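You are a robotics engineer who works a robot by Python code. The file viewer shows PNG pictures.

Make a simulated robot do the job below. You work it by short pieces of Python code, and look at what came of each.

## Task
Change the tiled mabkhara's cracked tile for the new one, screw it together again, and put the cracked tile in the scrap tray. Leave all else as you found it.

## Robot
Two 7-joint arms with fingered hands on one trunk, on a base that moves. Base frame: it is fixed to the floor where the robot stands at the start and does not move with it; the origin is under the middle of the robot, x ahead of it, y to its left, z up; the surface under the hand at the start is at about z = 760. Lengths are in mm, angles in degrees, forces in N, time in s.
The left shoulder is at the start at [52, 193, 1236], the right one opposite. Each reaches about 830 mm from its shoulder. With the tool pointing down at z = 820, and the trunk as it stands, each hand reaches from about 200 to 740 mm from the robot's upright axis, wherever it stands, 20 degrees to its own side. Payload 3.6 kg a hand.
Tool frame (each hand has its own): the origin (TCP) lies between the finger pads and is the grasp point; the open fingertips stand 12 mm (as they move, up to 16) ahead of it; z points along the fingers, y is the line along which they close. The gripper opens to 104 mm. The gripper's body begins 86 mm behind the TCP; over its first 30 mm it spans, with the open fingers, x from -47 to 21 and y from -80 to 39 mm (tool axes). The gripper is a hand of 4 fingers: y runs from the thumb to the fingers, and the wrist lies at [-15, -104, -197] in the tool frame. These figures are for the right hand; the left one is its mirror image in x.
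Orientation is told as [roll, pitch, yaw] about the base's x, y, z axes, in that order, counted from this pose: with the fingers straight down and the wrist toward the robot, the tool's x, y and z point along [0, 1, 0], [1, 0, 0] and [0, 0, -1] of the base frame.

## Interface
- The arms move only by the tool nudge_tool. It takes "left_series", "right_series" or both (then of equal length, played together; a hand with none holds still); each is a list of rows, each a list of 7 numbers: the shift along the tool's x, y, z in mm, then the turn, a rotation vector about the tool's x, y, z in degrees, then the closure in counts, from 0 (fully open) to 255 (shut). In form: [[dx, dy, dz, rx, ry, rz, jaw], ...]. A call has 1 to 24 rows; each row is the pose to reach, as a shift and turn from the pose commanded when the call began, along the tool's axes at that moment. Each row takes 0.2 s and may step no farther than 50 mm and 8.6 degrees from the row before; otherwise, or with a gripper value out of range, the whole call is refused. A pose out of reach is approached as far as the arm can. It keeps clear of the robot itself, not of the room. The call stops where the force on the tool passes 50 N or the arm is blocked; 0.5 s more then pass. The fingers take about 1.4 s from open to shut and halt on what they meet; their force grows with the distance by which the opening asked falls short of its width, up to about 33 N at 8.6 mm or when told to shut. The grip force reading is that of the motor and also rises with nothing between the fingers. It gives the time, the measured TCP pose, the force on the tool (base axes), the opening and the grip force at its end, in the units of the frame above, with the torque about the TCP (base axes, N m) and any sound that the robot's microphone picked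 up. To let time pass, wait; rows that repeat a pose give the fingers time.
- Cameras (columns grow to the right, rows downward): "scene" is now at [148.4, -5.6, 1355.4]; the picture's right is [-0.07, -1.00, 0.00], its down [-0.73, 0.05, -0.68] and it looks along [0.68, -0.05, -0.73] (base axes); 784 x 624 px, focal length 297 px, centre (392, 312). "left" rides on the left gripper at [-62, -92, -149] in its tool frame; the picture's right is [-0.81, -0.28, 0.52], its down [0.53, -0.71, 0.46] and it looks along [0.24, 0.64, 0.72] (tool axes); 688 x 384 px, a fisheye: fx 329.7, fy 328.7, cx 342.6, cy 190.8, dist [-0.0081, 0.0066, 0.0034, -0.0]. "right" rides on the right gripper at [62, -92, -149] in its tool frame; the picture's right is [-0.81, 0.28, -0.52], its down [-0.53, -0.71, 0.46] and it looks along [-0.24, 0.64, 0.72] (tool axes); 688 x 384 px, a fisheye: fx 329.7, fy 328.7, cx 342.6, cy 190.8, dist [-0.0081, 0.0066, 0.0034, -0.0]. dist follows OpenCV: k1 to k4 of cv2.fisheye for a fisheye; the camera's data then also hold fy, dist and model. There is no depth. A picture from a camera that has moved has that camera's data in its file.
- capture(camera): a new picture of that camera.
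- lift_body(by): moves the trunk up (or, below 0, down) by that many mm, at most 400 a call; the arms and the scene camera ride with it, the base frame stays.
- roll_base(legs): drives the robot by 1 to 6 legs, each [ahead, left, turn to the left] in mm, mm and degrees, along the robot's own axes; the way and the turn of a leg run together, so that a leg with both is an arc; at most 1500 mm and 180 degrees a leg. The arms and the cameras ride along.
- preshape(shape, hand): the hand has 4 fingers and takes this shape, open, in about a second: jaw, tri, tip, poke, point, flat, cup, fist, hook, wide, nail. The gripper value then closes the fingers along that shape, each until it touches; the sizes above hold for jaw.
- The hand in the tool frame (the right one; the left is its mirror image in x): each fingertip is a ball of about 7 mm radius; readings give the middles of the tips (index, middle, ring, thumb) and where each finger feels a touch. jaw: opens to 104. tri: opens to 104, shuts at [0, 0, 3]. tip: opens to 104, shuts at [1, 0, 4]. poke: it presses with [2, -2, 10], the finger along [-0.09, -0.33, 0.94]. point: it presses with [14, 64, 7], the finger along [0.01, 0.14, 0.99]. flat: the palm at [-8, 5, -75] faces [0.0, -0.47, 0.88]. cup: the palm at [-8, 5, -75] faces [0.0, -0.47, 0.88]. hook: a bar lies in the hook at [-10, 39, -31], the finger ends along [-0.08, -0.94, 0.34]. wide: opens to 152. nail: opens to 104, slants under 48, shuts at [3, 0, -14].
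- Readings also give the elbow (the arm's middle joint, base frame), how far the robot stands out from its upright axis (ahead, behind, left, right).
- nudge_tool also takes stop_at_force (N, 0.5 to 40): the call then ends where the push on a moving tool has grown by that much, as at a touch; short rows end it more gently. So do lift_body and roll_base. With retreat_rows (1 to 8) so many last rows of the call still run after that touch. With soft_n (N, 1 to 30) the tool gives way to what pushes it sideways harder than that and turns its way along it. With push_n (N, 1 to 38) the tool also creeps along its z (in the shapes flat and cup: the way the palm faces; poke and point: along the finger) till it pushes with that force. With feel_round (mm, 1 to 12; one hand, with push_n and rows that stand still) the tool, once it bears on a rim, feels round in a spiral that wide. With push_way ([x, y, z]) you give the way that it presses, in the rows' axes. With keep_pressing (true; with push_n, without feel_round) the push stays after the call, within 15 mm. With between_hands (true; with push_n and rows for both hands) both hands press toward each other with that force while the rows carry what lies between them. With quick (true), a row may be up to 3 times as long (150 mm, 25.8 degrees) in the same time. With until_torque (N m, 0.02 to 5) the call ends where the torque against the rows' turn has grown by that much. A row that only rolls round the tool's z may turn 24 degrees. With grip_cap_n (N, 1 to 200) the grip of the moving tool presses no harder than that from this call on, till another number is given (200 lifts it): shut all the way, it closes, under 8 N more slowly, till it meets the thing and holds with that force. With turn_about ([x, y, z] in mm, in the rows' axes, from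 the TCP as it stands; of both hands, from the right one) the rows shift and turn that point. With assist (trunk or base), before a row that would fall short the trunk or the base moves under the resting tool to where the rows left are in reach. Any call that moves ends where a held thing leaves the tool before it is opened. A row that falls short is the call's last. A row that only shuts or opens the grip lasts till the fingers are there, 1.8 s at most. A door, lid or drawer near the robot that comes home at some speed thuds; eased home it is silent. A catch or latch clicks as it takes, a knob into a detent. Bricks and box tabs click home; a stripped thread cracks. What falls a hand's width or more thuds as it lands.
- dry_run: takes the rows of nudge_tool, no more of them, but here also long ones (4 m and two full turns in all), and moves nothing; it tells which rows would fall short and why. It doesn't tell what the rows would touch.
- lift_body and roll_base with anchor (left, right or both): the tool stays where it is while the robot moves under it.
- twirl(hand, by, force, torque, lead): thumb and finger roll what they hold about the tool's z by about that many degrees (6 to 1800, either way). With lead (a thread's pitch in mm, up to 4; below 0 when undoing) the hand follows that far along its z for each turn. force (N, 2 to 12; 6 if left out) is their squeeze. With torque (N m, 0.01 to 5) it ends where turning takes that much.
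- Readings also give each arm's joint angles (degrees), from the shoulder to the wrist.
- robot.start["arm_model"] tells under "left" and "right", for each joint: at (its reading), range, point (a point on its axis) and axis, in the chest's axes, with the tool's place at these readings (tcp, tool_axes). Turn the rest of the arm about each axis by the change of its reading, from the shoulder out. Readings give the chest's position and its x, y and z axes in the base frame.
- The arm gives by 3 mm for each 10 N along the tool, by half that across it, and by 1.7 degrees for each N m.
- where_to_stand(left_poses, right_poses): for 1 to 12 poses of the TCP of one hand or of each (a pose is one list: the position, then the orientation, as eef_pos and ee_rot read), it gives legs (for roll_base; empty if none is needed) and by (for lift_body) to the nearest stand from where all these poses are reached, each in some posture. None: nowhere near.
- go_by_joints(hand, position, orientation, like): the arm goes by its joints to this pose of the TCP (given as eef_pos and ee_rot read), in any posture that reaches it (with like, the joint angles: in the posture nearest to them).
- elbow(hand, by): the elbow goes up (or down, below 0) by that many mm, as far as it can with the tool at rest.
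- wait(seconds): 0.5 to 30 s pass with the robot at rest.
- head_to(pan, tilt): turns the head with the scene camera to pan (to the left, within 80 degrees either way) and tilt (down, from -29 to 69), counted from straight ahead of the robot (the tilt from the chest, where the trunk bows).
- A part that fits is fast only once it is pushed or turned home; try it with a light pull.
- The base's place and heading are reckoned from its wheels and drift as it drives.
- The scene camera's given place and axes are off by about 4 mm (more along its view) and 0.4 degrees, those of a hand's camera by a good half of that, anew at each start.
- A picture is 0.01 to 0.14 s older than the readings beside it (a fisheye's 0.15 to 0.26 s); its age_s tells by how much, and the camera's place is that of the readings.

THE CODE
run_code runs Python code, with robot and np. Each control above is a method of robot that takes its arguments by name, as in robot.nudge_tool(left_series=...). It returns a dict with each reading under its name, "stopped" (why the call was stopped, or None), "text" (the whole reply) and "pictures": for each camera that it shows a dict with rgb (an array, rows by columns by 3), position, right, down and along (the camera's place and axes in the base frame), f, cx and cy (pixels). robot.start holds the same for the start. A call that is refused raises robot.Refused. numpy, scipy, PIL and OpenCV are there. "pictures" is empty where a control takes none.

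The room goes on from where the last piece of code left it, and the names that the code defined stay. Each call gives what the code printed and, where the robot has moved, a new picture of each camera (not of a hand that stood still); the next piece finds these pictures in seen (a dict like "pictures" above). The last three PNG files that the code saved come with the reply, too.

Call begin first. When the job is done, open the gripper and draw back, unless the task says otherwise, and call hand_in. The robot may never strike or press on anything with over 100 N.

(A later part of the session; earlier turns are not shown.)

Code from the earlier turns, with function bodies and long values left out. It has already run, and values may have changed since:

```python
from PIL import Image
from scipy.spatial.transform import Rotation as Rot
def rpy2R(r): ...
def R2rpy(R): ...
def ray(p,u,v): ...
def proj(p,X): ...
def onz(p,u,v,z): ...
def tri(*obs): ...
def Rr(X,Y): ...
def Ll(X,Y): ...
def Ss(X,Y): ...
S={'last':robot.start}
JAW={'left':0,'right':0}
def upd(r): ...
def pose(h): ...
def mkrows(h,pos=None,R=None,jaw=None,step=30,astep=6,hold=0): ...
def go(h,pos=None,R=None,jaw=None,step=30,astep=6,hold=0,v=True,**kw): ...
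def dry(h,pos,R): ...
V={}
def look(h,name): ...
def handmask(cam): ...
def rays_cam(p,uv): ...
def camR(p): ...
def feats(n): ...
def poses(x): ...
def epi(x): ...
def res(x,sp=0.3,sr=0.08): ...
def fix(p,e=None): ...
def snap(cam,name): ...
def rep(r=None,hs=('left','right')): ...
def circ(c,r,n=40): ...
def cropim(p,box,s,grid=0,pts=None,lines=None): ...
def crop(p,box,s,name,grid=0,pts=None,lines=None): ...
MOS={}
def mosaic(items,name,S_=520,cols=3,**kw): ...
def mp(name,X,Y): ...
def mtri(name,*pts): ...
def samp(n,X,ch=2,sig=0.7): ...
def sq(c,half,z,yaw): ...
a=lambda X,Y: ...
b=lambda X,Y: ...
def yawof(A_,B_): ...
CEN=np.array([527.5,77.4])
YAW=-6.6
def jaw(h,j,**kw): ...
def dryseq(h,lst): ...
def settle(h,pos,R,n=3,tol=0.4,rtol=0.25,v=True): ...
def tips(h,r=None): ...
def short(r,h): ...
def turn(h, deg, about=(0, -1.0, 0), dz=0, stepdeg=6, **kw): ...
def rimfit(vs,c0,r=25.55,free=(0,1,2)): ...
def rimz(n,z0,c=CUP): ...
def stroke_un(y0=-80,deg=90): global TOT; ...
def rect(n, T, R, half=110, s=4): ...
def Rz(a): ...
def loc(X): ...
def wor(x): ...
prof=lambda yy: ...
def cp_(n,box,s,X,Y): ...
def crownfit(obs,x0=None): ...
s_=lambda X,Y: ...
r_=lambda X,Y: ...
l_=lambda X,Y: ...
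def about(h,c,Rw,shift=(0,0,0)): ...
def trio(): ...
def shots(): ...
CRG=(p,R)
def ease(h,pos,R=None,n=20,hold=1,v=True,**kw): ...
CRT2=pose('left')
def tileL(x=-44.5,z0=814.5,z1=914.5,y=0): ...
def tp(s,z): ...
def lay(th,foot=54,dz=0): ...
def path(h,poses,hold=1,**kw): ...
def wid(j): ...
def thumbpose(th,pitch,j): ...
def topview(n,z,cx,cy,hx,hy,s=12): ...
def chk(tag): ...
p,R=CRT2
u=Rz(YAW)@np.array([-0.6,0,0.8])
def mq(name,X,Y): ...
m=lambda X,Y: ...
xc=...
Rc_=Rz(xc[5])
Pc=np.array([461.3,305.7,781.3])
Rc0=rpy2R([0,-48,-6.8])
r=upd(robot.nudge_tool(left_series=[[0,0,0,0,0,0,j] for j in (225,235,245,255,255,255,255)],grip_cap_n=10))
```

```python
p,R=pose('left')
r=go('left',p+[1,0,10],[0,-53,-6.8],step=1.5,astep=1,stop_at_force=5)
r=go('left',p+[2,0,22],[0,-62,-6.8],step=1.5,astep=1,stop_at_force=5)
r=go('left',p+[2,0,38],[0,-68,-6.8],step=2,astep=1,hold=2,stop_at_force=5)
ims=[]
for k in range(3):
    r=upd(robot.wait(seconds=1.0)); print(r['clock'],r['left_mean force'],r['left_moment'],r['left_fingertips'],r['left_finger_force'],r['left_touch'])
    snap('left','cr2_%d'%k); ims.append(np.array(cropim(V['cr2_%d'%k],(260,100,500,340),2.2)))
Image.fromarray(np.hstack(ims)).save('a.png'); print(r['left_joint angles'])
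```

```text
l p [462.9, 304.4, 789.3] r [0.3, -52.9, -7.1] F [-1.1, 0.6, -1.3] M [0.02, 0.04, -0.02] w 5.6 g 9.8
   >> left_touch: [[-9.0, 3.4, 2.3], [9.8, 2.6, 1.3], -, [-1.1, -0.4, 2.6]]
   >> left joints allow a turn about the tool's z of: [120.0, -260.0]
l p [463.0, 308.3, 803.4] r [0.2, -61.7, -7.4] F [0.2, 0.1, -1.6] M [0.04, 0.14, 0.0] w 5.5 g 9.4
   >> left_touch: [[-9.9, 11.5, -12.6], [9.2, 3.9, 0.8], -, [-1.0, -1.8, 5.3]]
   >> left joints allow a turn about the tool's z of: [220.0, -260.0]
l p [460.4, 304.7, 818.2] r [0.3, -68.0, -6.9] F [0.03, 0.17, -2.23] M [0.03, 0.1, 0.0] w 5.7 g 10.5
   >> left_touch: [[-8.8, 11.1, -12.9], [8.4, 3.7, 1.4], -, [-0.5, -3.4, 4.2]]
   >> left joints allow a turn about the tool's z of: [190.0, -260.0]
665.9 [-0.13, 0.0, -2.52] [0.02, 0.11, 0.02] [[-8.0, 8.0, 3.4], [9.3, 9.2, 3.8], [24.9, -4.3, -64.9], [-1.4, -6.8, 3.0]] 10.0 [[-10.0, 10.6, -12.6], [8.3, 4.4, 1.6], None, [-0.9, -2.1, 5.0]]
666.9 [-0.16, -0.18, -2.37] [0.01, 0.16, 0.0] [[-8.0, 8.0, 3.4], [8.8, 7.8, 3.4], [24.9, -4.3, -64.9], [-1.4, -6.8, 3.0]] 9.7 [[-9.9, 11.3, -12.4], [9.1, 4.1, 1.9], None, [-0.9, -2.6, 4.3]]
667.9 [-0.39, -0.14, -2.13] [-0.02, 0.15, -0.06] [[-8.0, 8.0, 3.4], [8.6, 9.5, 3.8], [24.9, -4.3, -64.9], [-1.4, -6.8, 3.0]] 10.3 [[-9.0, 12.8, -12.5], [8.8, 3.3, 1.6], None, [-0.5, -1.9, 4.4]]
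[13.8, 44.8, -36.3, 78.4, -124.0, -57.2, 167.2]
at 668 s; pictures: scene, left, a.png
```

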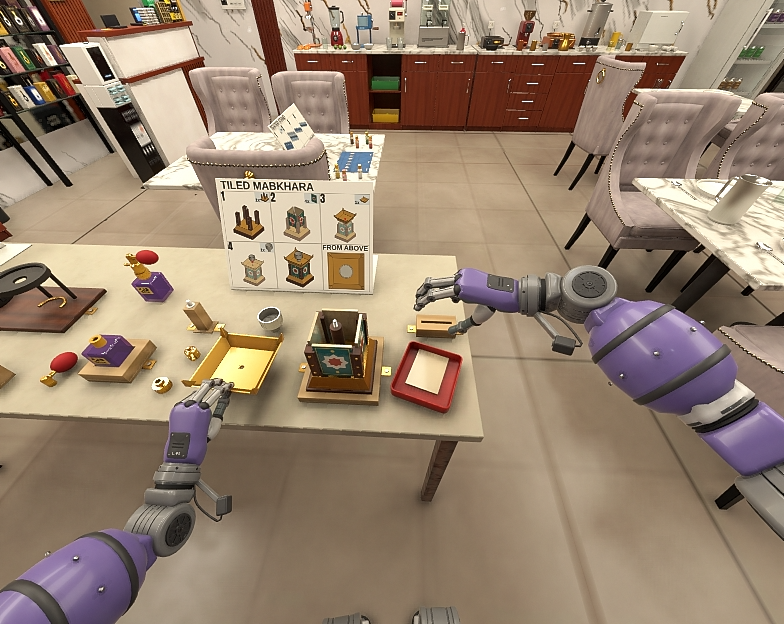

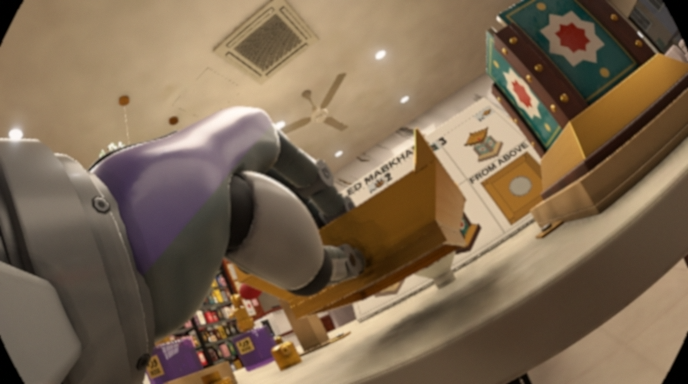

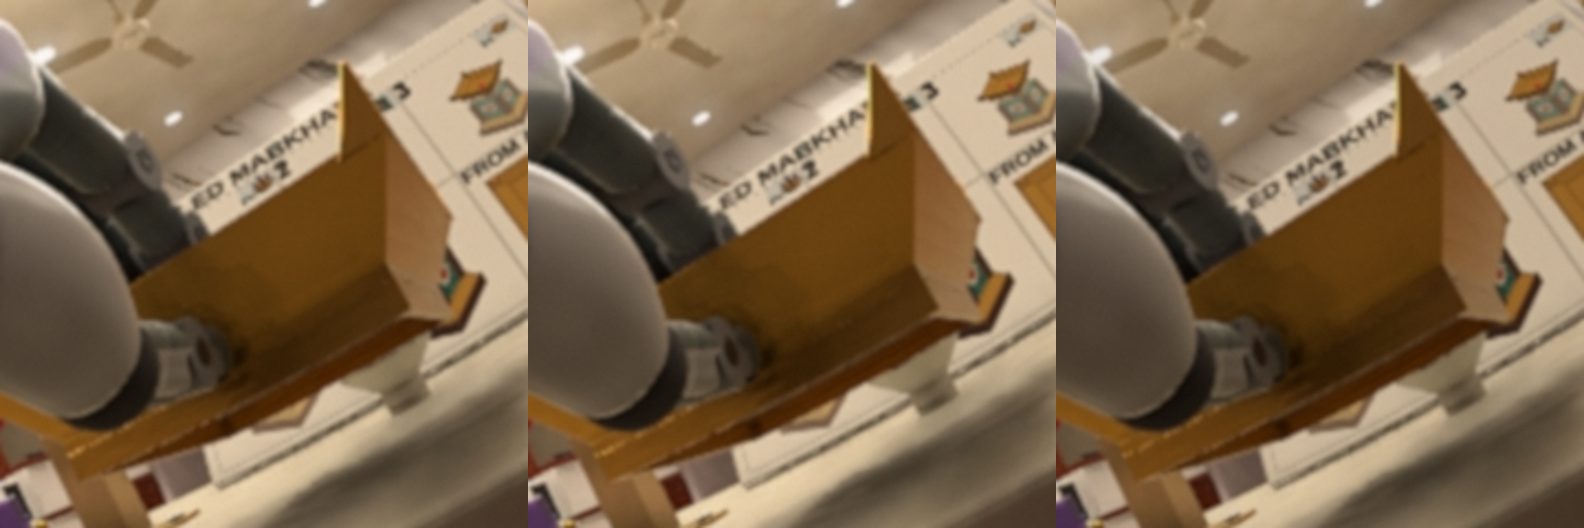

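```python
Rk=rpy2R([0.3,-68,-6.9])
r=ease('left',[462,305,985],Rk,n=16); print(r['left_joint angles'])
if abs(r['left_eef_pos'][2]-985)<6 and r['left_gripper_width']>2.5:
    r=ease('left',[467,85,982],Rk,n=20); print(r['left_joint angles'])
    r=ease('left',[467,85,962],Rk,n=6,hold=2)
def trio():
    c=wor([0,0,935]); q=proj(V['re'],c).astype(int)
    crop(V['re'],(q[0]-110,q[1]-105,q[0]+110,q[1]+95),4.5,'a.png')
    crop(V['se'],(260,250,410,400),6,'b.png',pts=[wor([0,0,933.5])])
    crop(V['le'],(220,100,520,384),3.3,'c.png')
    global s_,r_,l_
    s_=lambda X,Y:cp_('se',(260,250),6,X,Y); r_=lambda X,Y:cp_('re',(q[0]-110,q[1]-105),4.5,X,Y); l_=lambda X,Y:cp_('le',(220,100),3.3,X,Y)
shots()
```

```text
l p [461.8, 305.2, 985.9] r [0.1, -68.4, -6.7] F [-0.8, 0.4, -1.7] M [0.05, 0.15, 0.03] w 4.4 g 10.1
   >> left_touch: [[-10.5, 11.1, -11.7], [9.1, 3.7, 0.8], -, [-0.9, -3.1, 5.3]]
   >> left joints allow a turn about the tool's z of: [250.0, -180.0]
[-4.6, 62.6, -14.2, 116.3, -97.9, -44.9, 145.3]
l p [466.5, 85.9, 980.5] r [0.2, -68.0, -6.6] F [-0.6, 0.0, -1.7] M [0.03, 0.14, 0.02] w 3.9 g 9.9
   >> left_touch: [[-9.9, 11.0, -11.4], [8.8, 3.9, 1.5], -, [-1.0, -2.2, 4.4]]
   >> left joints allow a turn about the tool's z of: [280.0, -50.0]
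[11.9, 26.0, -34.9, 121.3, -89.8, -35.9, 97.7]
l p [467.6, 85.3, 962.5] r [0.2, -68.0, -6.7] F [-0.15, -0.07, -2.66] M [0.02, 0.15, -0.01] w 4.6 g 10.1
   >> left_touch: [[-10.6, 11.2, -11.0], [8.1, 3.9, -0.1], -, [-0.3, -3.2, 4.7]]
   >> left joints allow a turn about the tool's z of: [280.0, -50.0]
at 678 s; pictures: scene, left, a.png, b.png, c.png
```

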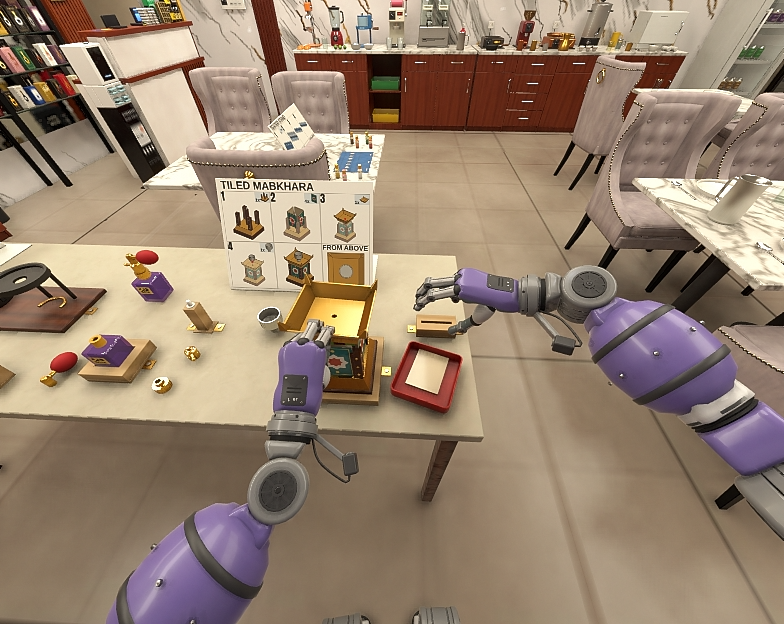

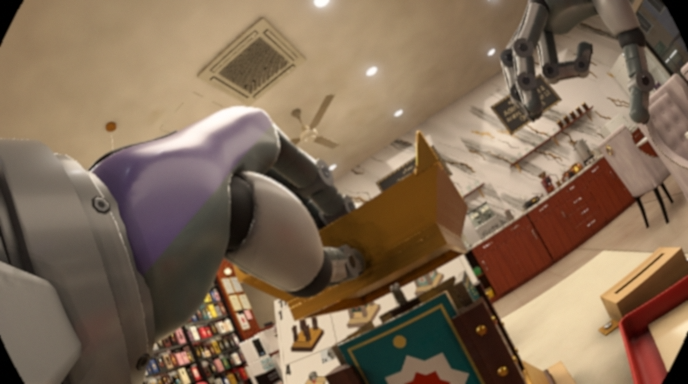

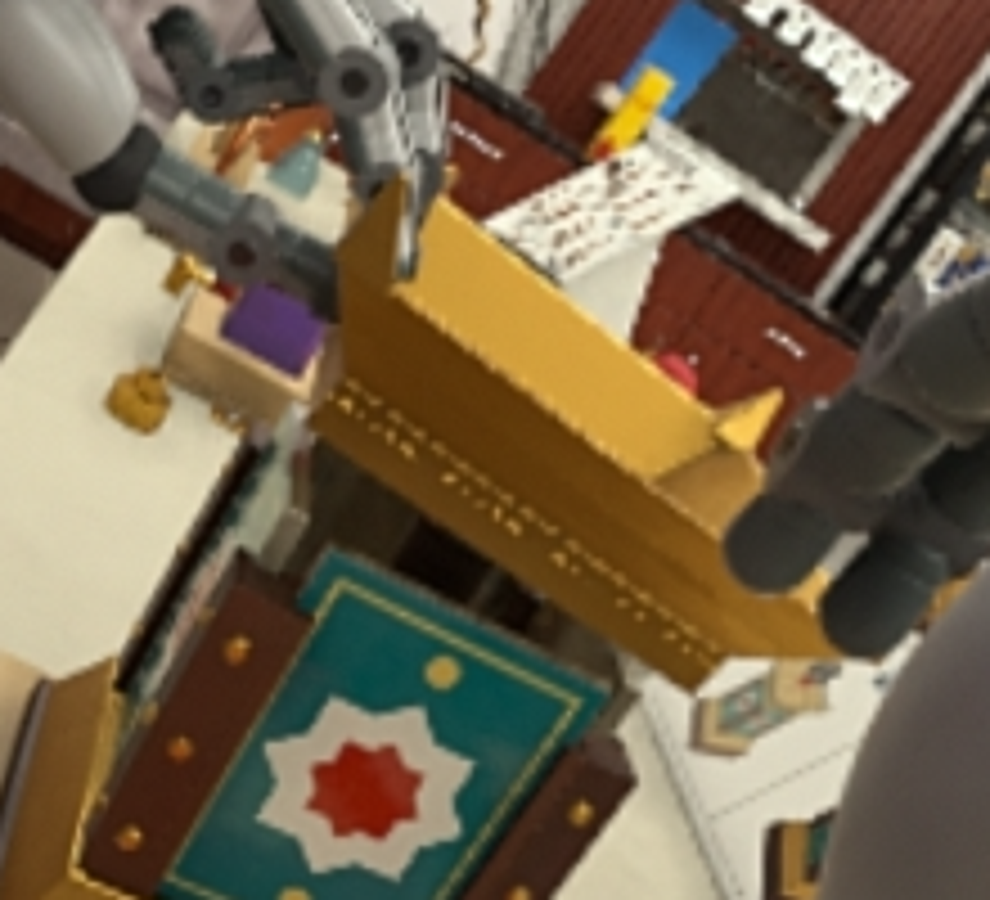

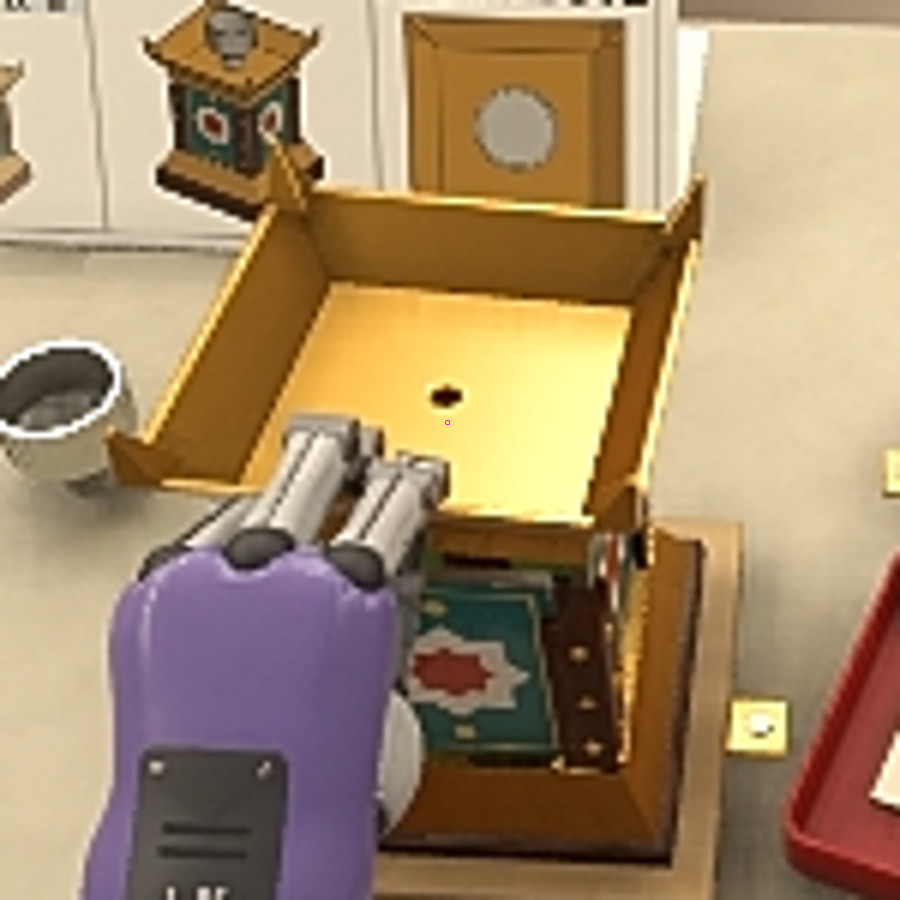

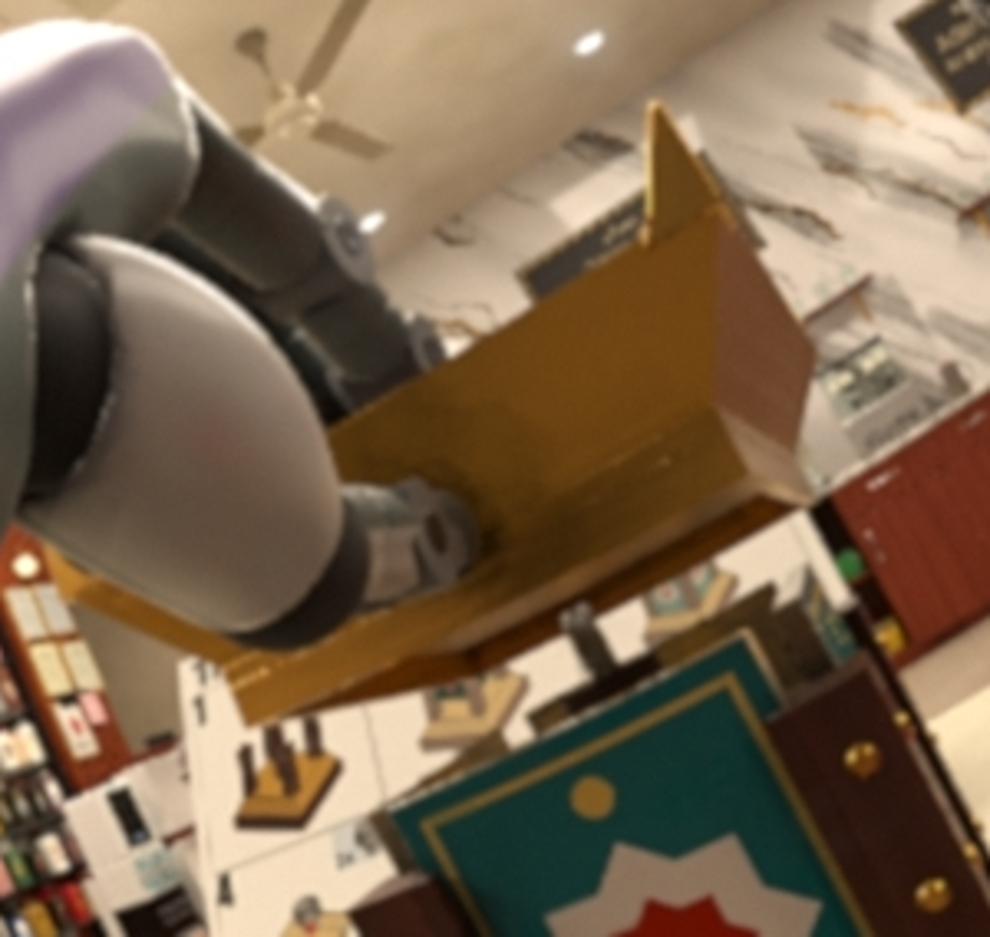

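```python
xc=crownfit([('spFL',s_(268,137)),('spFR',s_(700,176)),('spNL',s_(109,429)),('flFL',s_(332,283)),('flFR',s_(631,307)),('hole',s_(447,396)),
 ('spNR',r_(403,174)),('sbNR',r_(311,424)),('sbFR',r_(692,694)),('spFL',r_(781,389)),('flFL',r_(655,484)),
 ('spNR',l_(653,101)),('sbNR',l_(746,481)),('sbNL',l_(248,725)),('stNR',l_(716,408)),('sbFR',l_(808,505))])
Rc_=Rot.from_euler('xyz',xc[3:],degrees=True).as_matrix()
print('hole underside local',loc(xc[:3]+Rc_@[0,0,-4]).round(1),'tips',((tips('left')-xc[:3])@Rc_).round(1))
```

```text
crown [526.9  75.9 948.    1.7   6.2  -8.8] res [0.5 0.5 0.3 0.4 0.2 0.6 0.4 0.8 0.4 0.4 1.3 1.4 3.1 1.9 0.8 2. ]
hole underside local [-8.00e-01 -1.40e+00  9.44e+02] tips [[ -55.4   -7.    15.4]
 [ -57.1   10.1   15.1]
 [-125.7   23.4   21.1]
 [ -61.5   -0.3    1.3]]
at 678 s; pictures: none, as the robot has not moved
```

```python
def crownto(xc,xt):
    Ra=Rot.from_euler('xyz',xc[3:],degrees=True).as_matrix(); Rb=Rot.from_euler('xyz',xt[3:],degrees=True).as_matrix()
    p,R=pose('left'); D=Rb@Ra.T; return np.array(xt[:3])+D@(p-xc[:3]),D@R
pt,Rt_=crownto(xc,[CEN[0]+0.2,CEN[1],941,0,2.5,YAW]); print(pt,R2rpy(Rt_))
r=go('left',pt,Rt_,step=1.5,astep=0.7,hold=3,stop_at_force=2.5)
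shots()
```

```text
[467.46908907  84.94775541 952.07060974] [ -5.78307843 -71.57369321   1.20636841]
l p [465.7, 83.2, 951.5] r [-6.1, -71.6, 1.2] F [-0.06, -0.08, -2.27] M [0.02, 0.13, -0.03] w 4.3 g 9.9
   >> left_touch: [[-9.5, 12.3, -10.4], [9.4, 4.1, -0.3], -, [-0.9, -2.6, 5.4]]
   >> left joints allow a turn about the tool's z of: [50.0, -60.0]
at 681 s; pictures: scene, left, a.png, b.png, c.png
```

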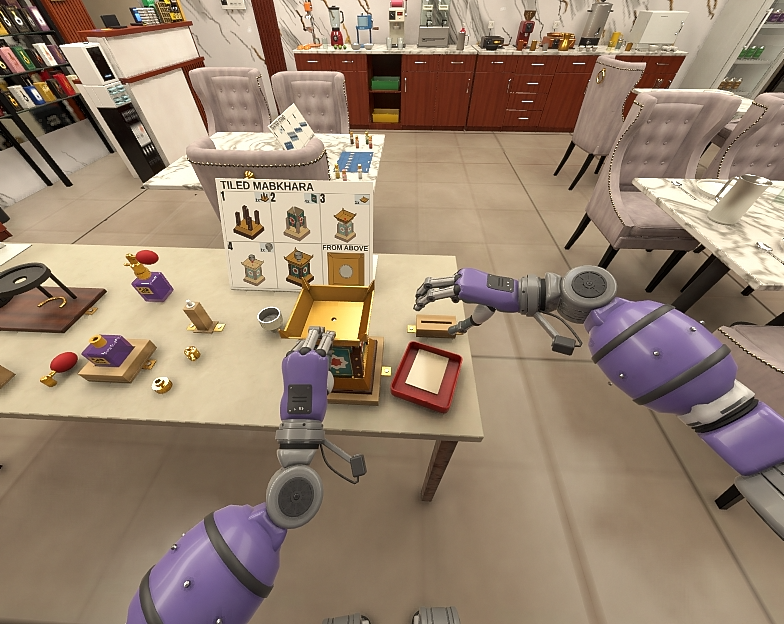

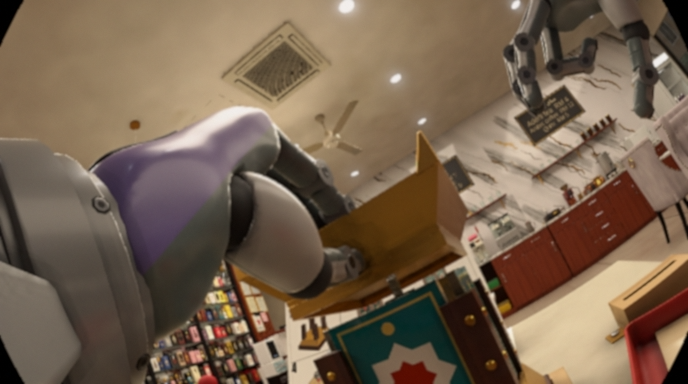

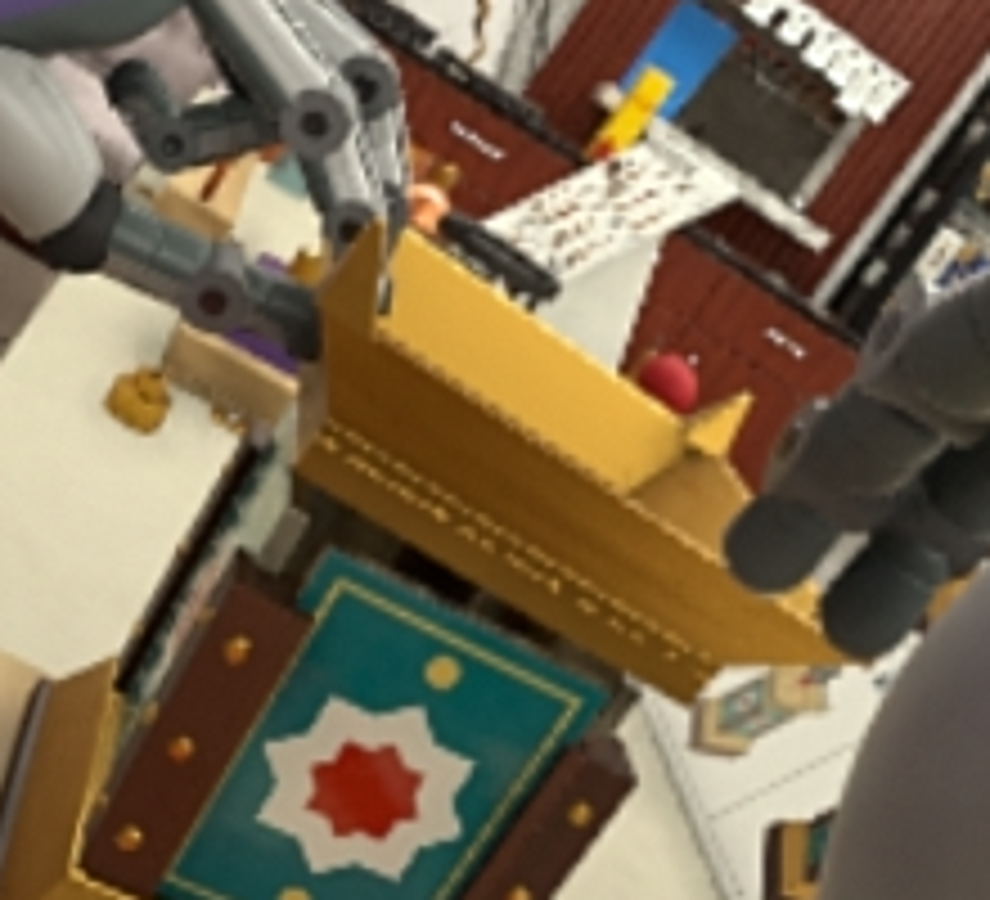

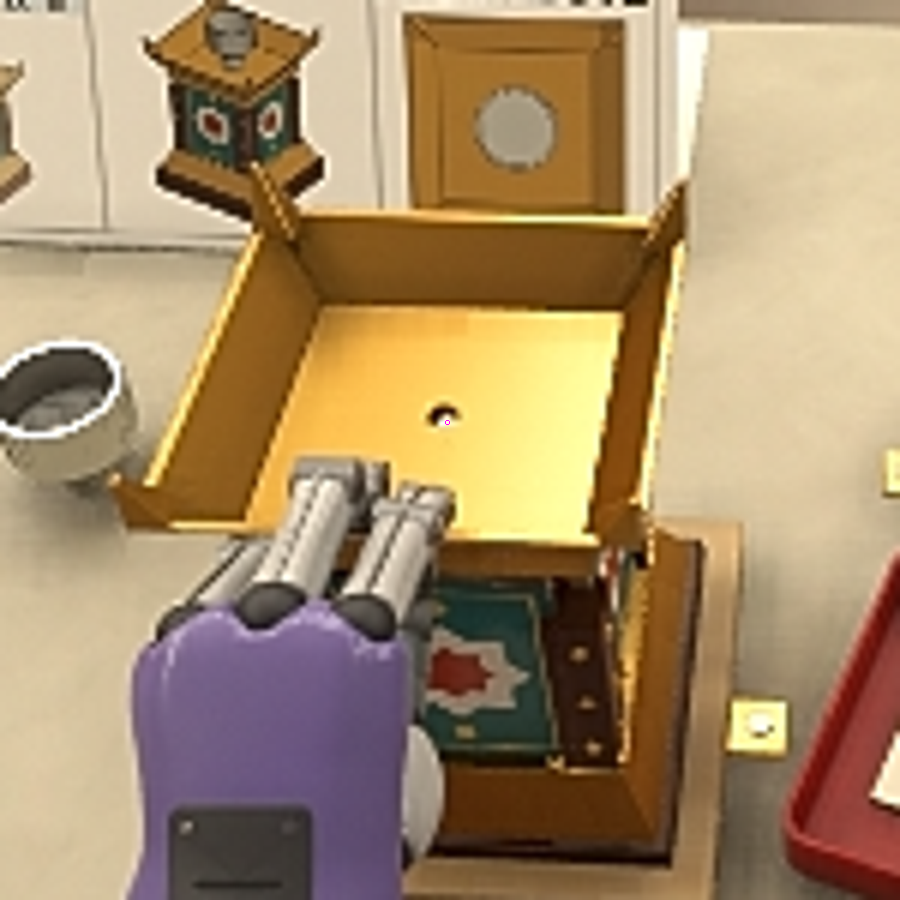

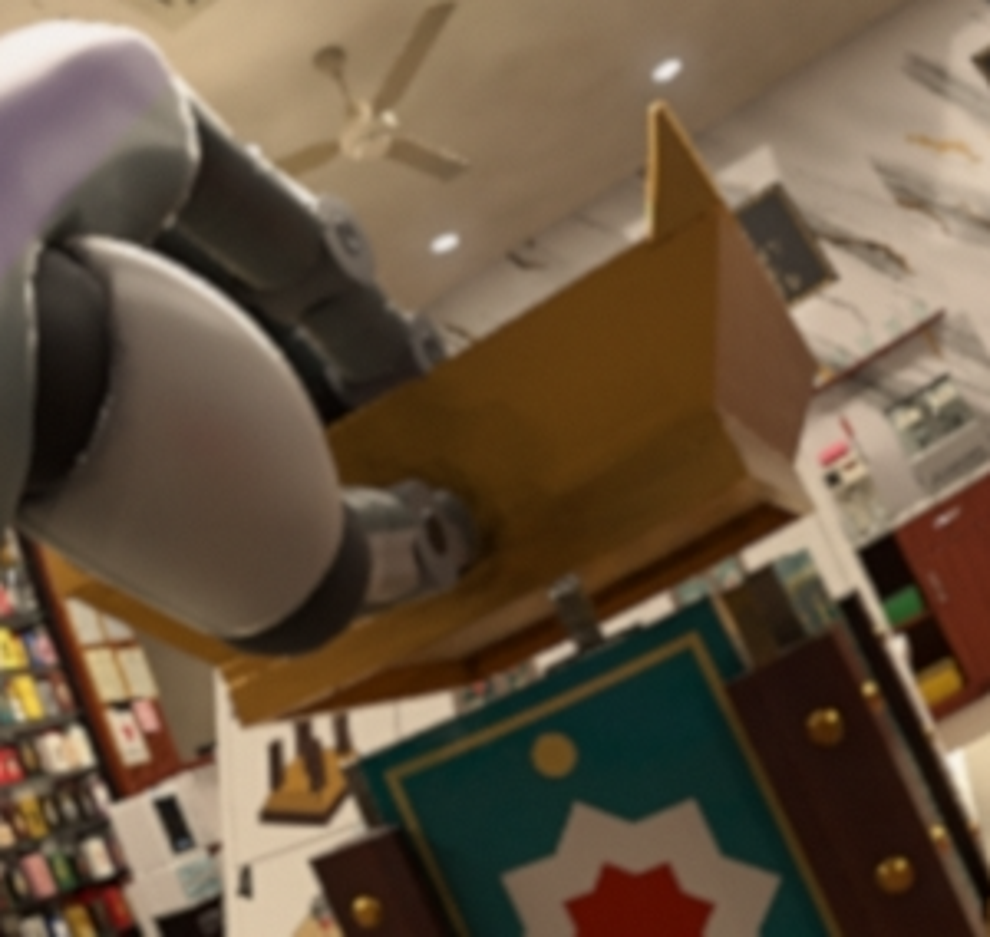

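```python
xc=crownfit([('spFL',s_(254,166)),('spFR',s_(684,182)),('spNL',s_(112,475)),('flFL',s_(322,305)),('flFR',s_(623,313)),('hole',s_(444,417)),
 ('spNR',r_(380,220)),('sbNR',r_(297,472)),('sbFR',r_(693,707)),('spFL',r_(749,394)),
 ('spNR',l_(657,101)),('sbNR',l_(746,480)),('sbNL',l_(243,727)),('stNR',l_(718,410)),('sbFR',l_(811,513))])
Rc_=Rot.from_euler('xyz',xc[3:],degrees=True).as_matrix()
print('hole underside local',loc(xc[:3]+Rc_@[0,0,-4]).round(1))
p,R=pose('left'); d=np.r_[CEN-(xc[:3]+Rc_@[0,0,-4])[:2],0]; print(d)
r=go('left',p+d+[0,0,-1],R,step=1,hold=2,stop_at_force=2)
p,R=pose('left')
r=go('left',p+[0,0,-9],R,step=0.8,hold=3,stop_at_force=2)
shots(); rep(None,'left')
```

```text
crown [ 5.271e+02  7.770e+01  9.391e+02 -2.000e-01  3.400e+00 -6.300e+00] res [0.3 1.1 0.8 0.5 0.5 0.9 0.7 0.4 0.6 0.7 2.1 2.5 0.9 1.3 1.3]
hole underside local [-7.000e-01  2.000e-01  9.351e+02]
[ 0.66438951 -0.31119307  0.        ]
l p [468.1, 83.1, 950.6] r [-6.1, -71.6, 1.3] F [0.03, -0.08, -2.47] M [0.02, 0.14, -0.01] w 5.3 g 9.9
   >> left_touch: [[-9.6, 12.2, -12.0], [8.6, 4.6, -0.6], -, [-1.6, -2.6, 5.0]]
   >> left joints allow a turn about the tool's z of: [50.0, -60.0]
l p [469.3, 84.9, 943.5] r [-6.1, -71.6, 1.2] F [-0.56, -0.25, -2.38] M [-0.01, 0.19, 0.03] w 5.1 g 10.6
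   >> left_touch: [[-9.8, 12.8, -9.9], [9.4, 4.6, -0.7], -, [-0.3, -4.5, 6.2]]
   >> left joints allow a turn about the tool's z of: [50.0, -60.0]
l p [469.3, 84.9, 943.5] r [-6.1, -71.6, 1.2] F [-0.54, -0.2, -2.56] M [0.03, 0.15, 0.03] w 5.1 g 9.5
   >> left_touch: [[-10.2, 12.1, -9.6], [8.9, 3.7, 0.3], -, [-1.0, -3.8, 5.5]]
at 686 s; pictures: scene, left, a.png, b.png, c.png
```

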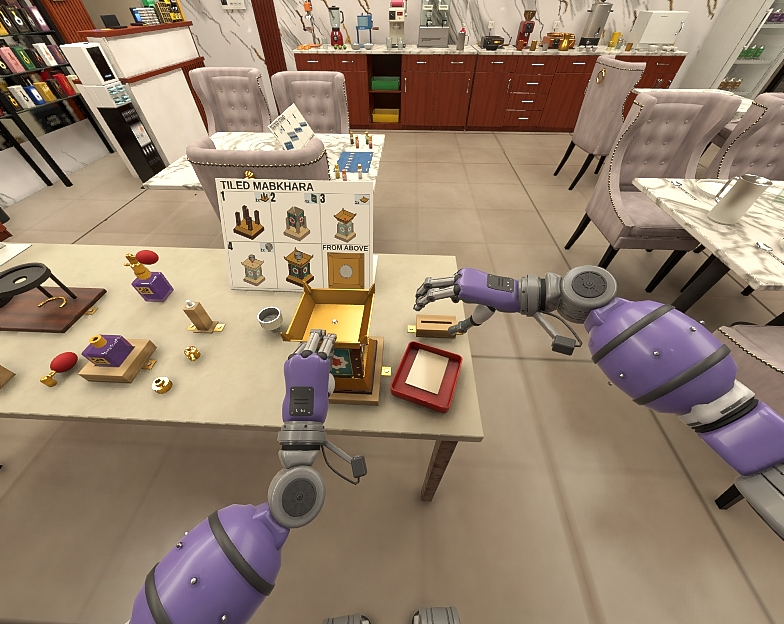

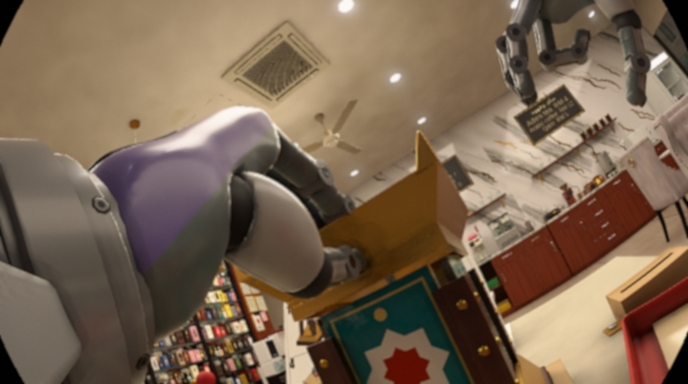

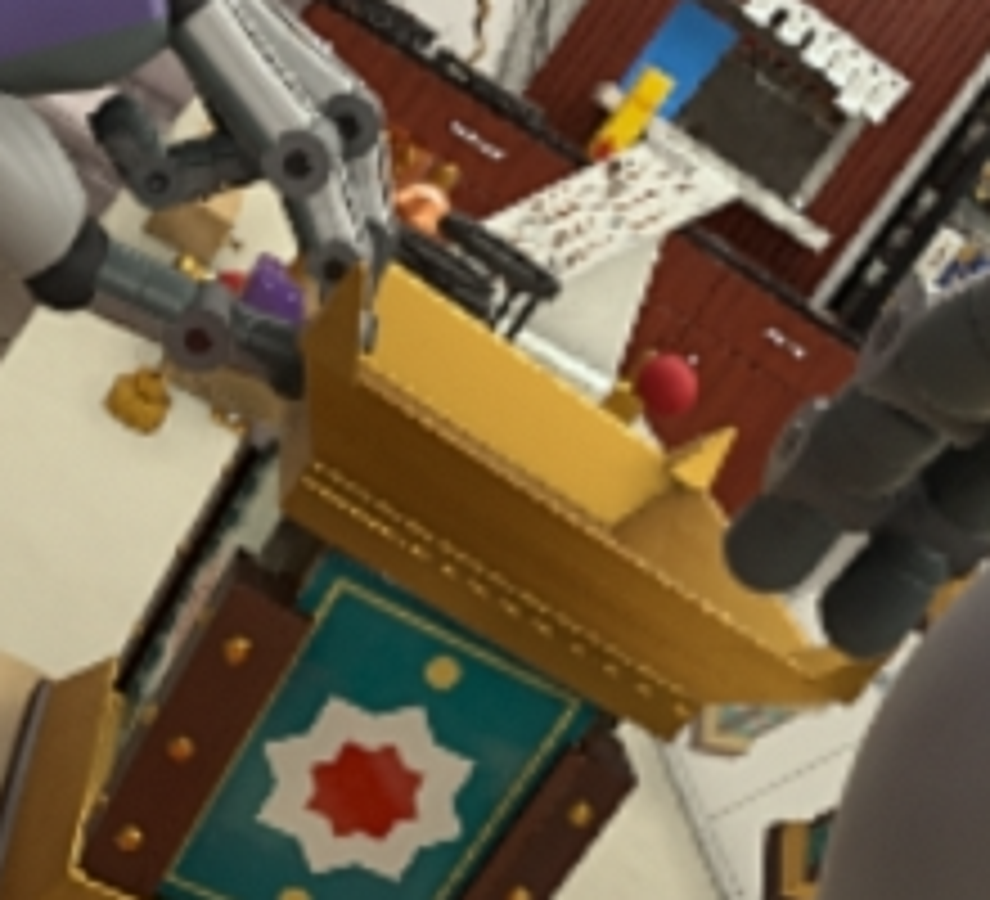

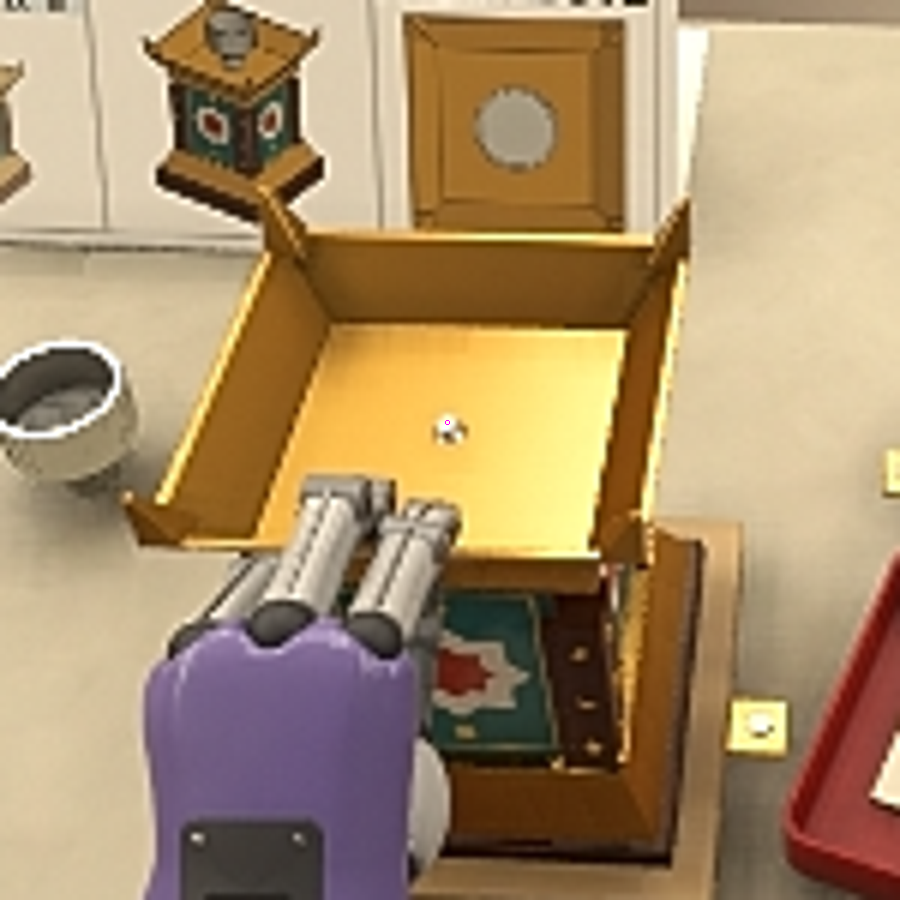

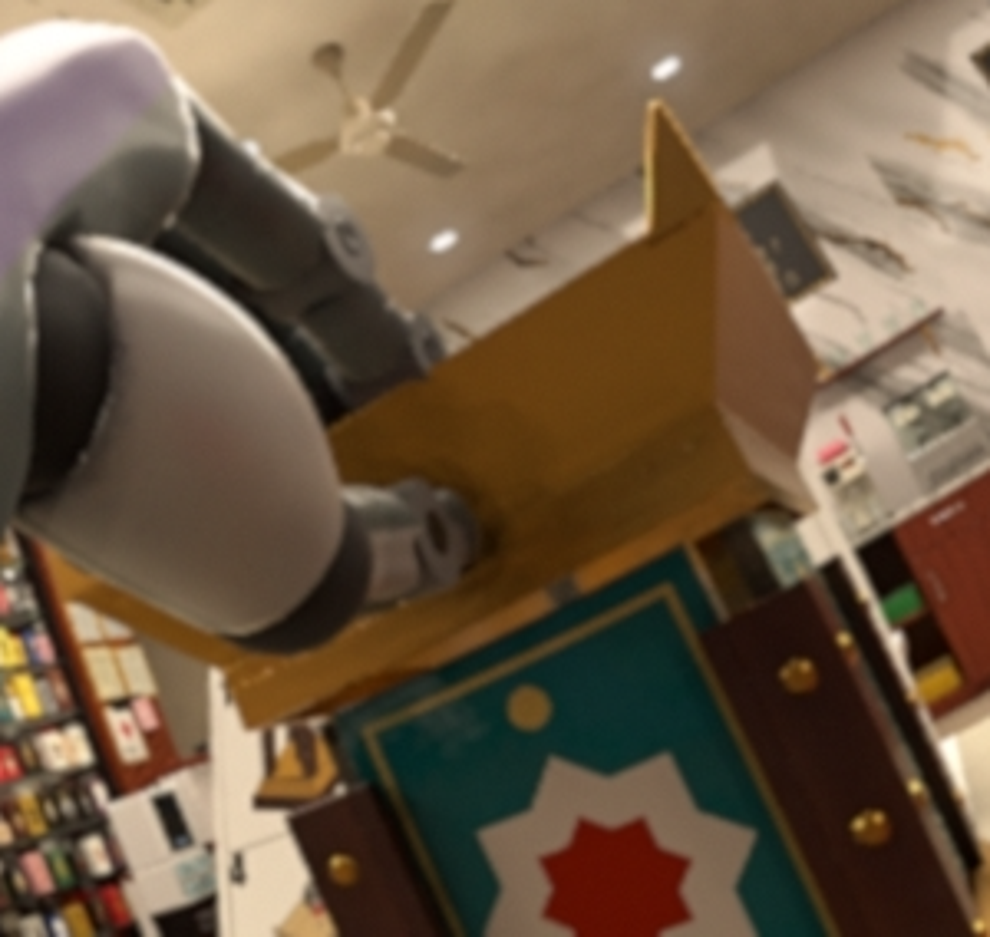

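```python
print(pose('left')); print(pose('right')); print(JAW)
trio()
```

```text
(array([469.3,  84.9, 943.5]), array([[ 0.07998547,  0.31557981,  0.94552192],
       [ 0.99623152,  0.00661045, -0.08648152],
       [-0.03354215,  0.94887601, -0.31386181]]))
(array([ 498.4, -109.5,  965.4]), array([[-0.94065326,  0.26785659,  0.20838496],
       [ 0.33936641,  0.73994566,  0.5807847 ],
       [ 0.00137346,  0.61703588, -0.78693382]]))
{'left': 255, 'right': 90}
at 686 s; pictures: a.png, b.png, c.png
```

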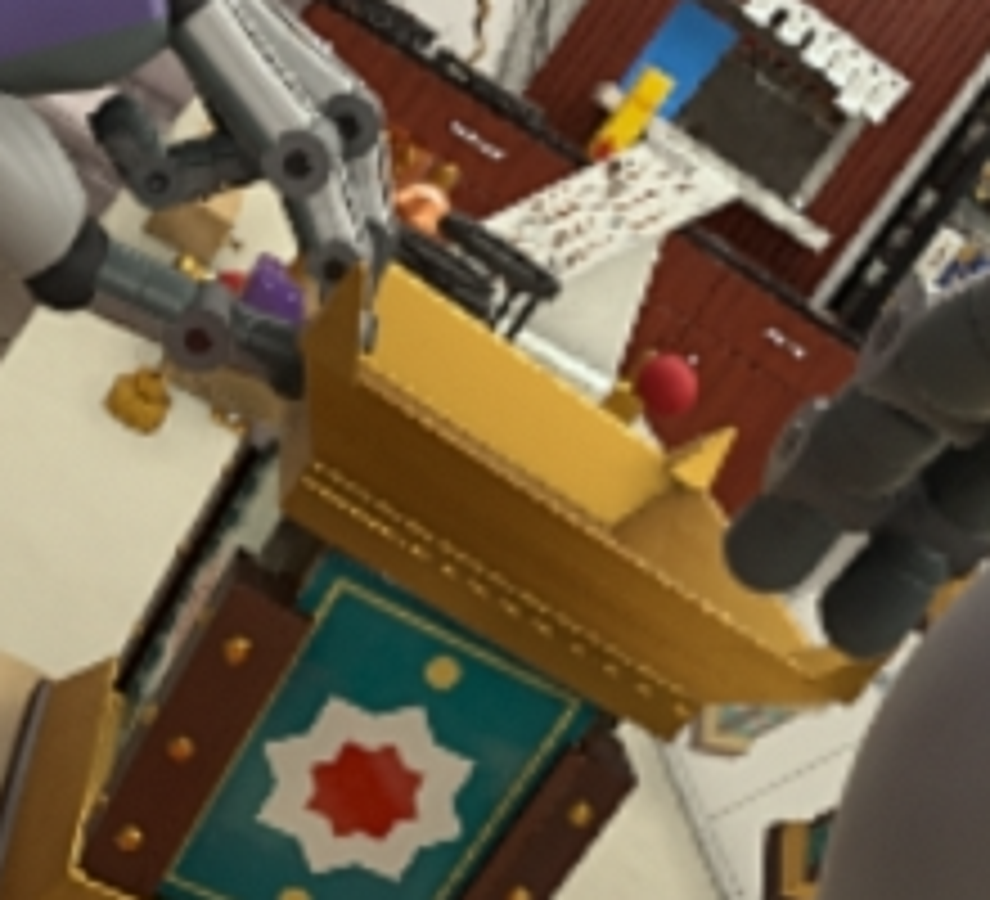

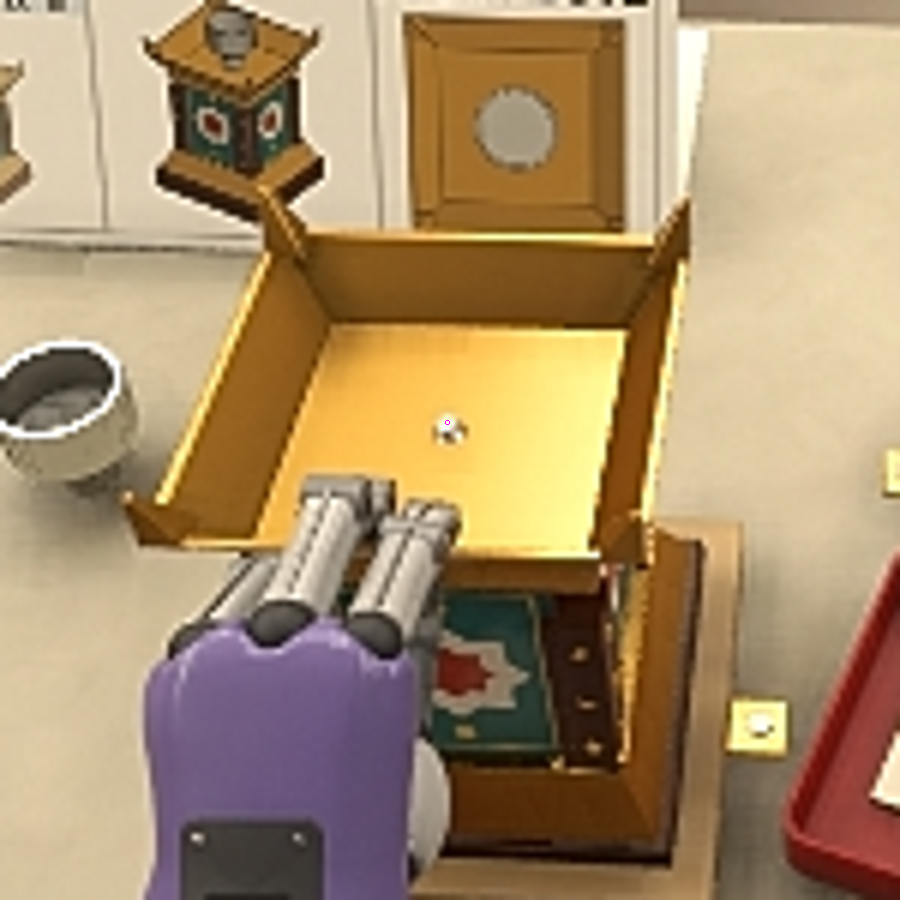

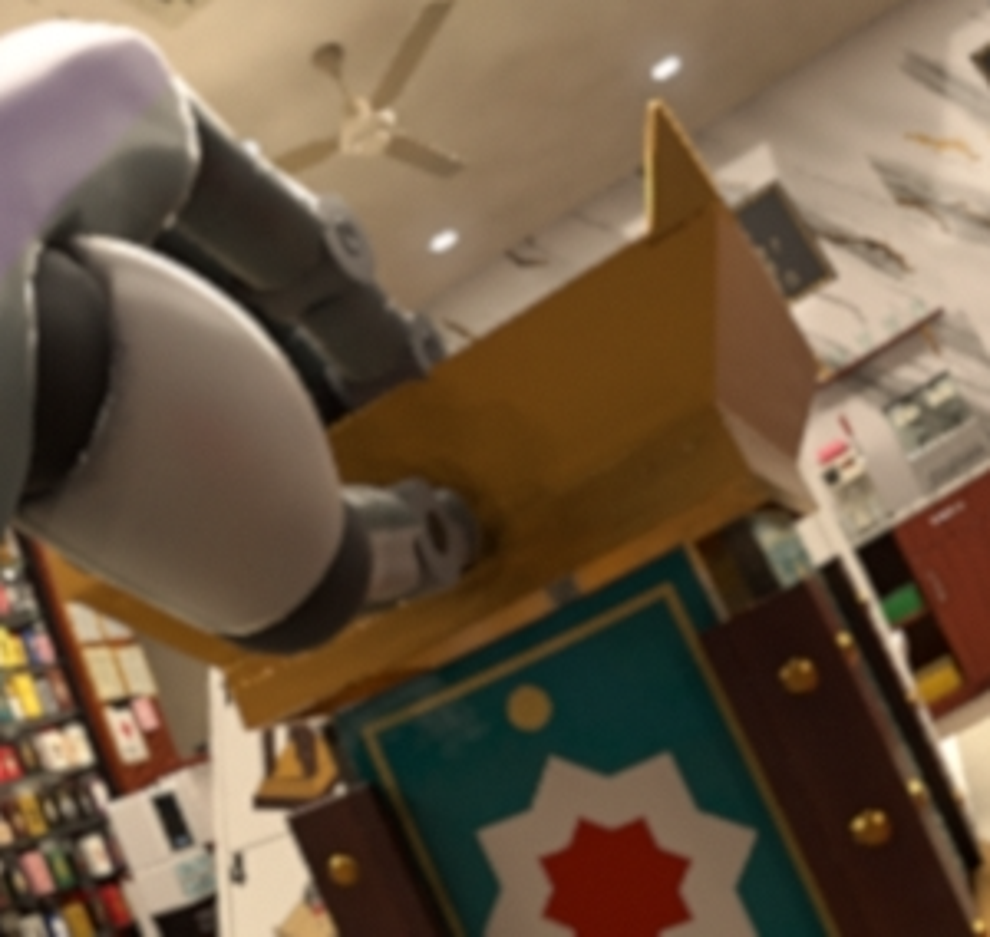

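```python
p,R=pose('left')
r=upd(robot.wait(seconds=0.5)); short(r,'left')
r=ease('left',p+[0,0,-5],R,n=8,hold=3,v=False,stop_at_force=4); short(r,'left')
shots()
```

```text
686.4 p [469.3, 84.9, 943.5] r [-6.1, -71.6, 1.2] F [-0.47, 0.13, -2.27] M [0.01, 0.15, 0.01] w 5.1 g 10.3  []
688.8 p [466.6, 82.8, 938.6] r [-6.1, -71.6, 1.2] F [-0.47, -0.02, -2.29] M [-0.03, 0.11, -0.03] w 5.0 g 9.8  ["left joints allow a turn about the tool's z of: [270.0, -60.0]"]
at 689 s; pictures: scene, left, a.png, b.png, c.png
```

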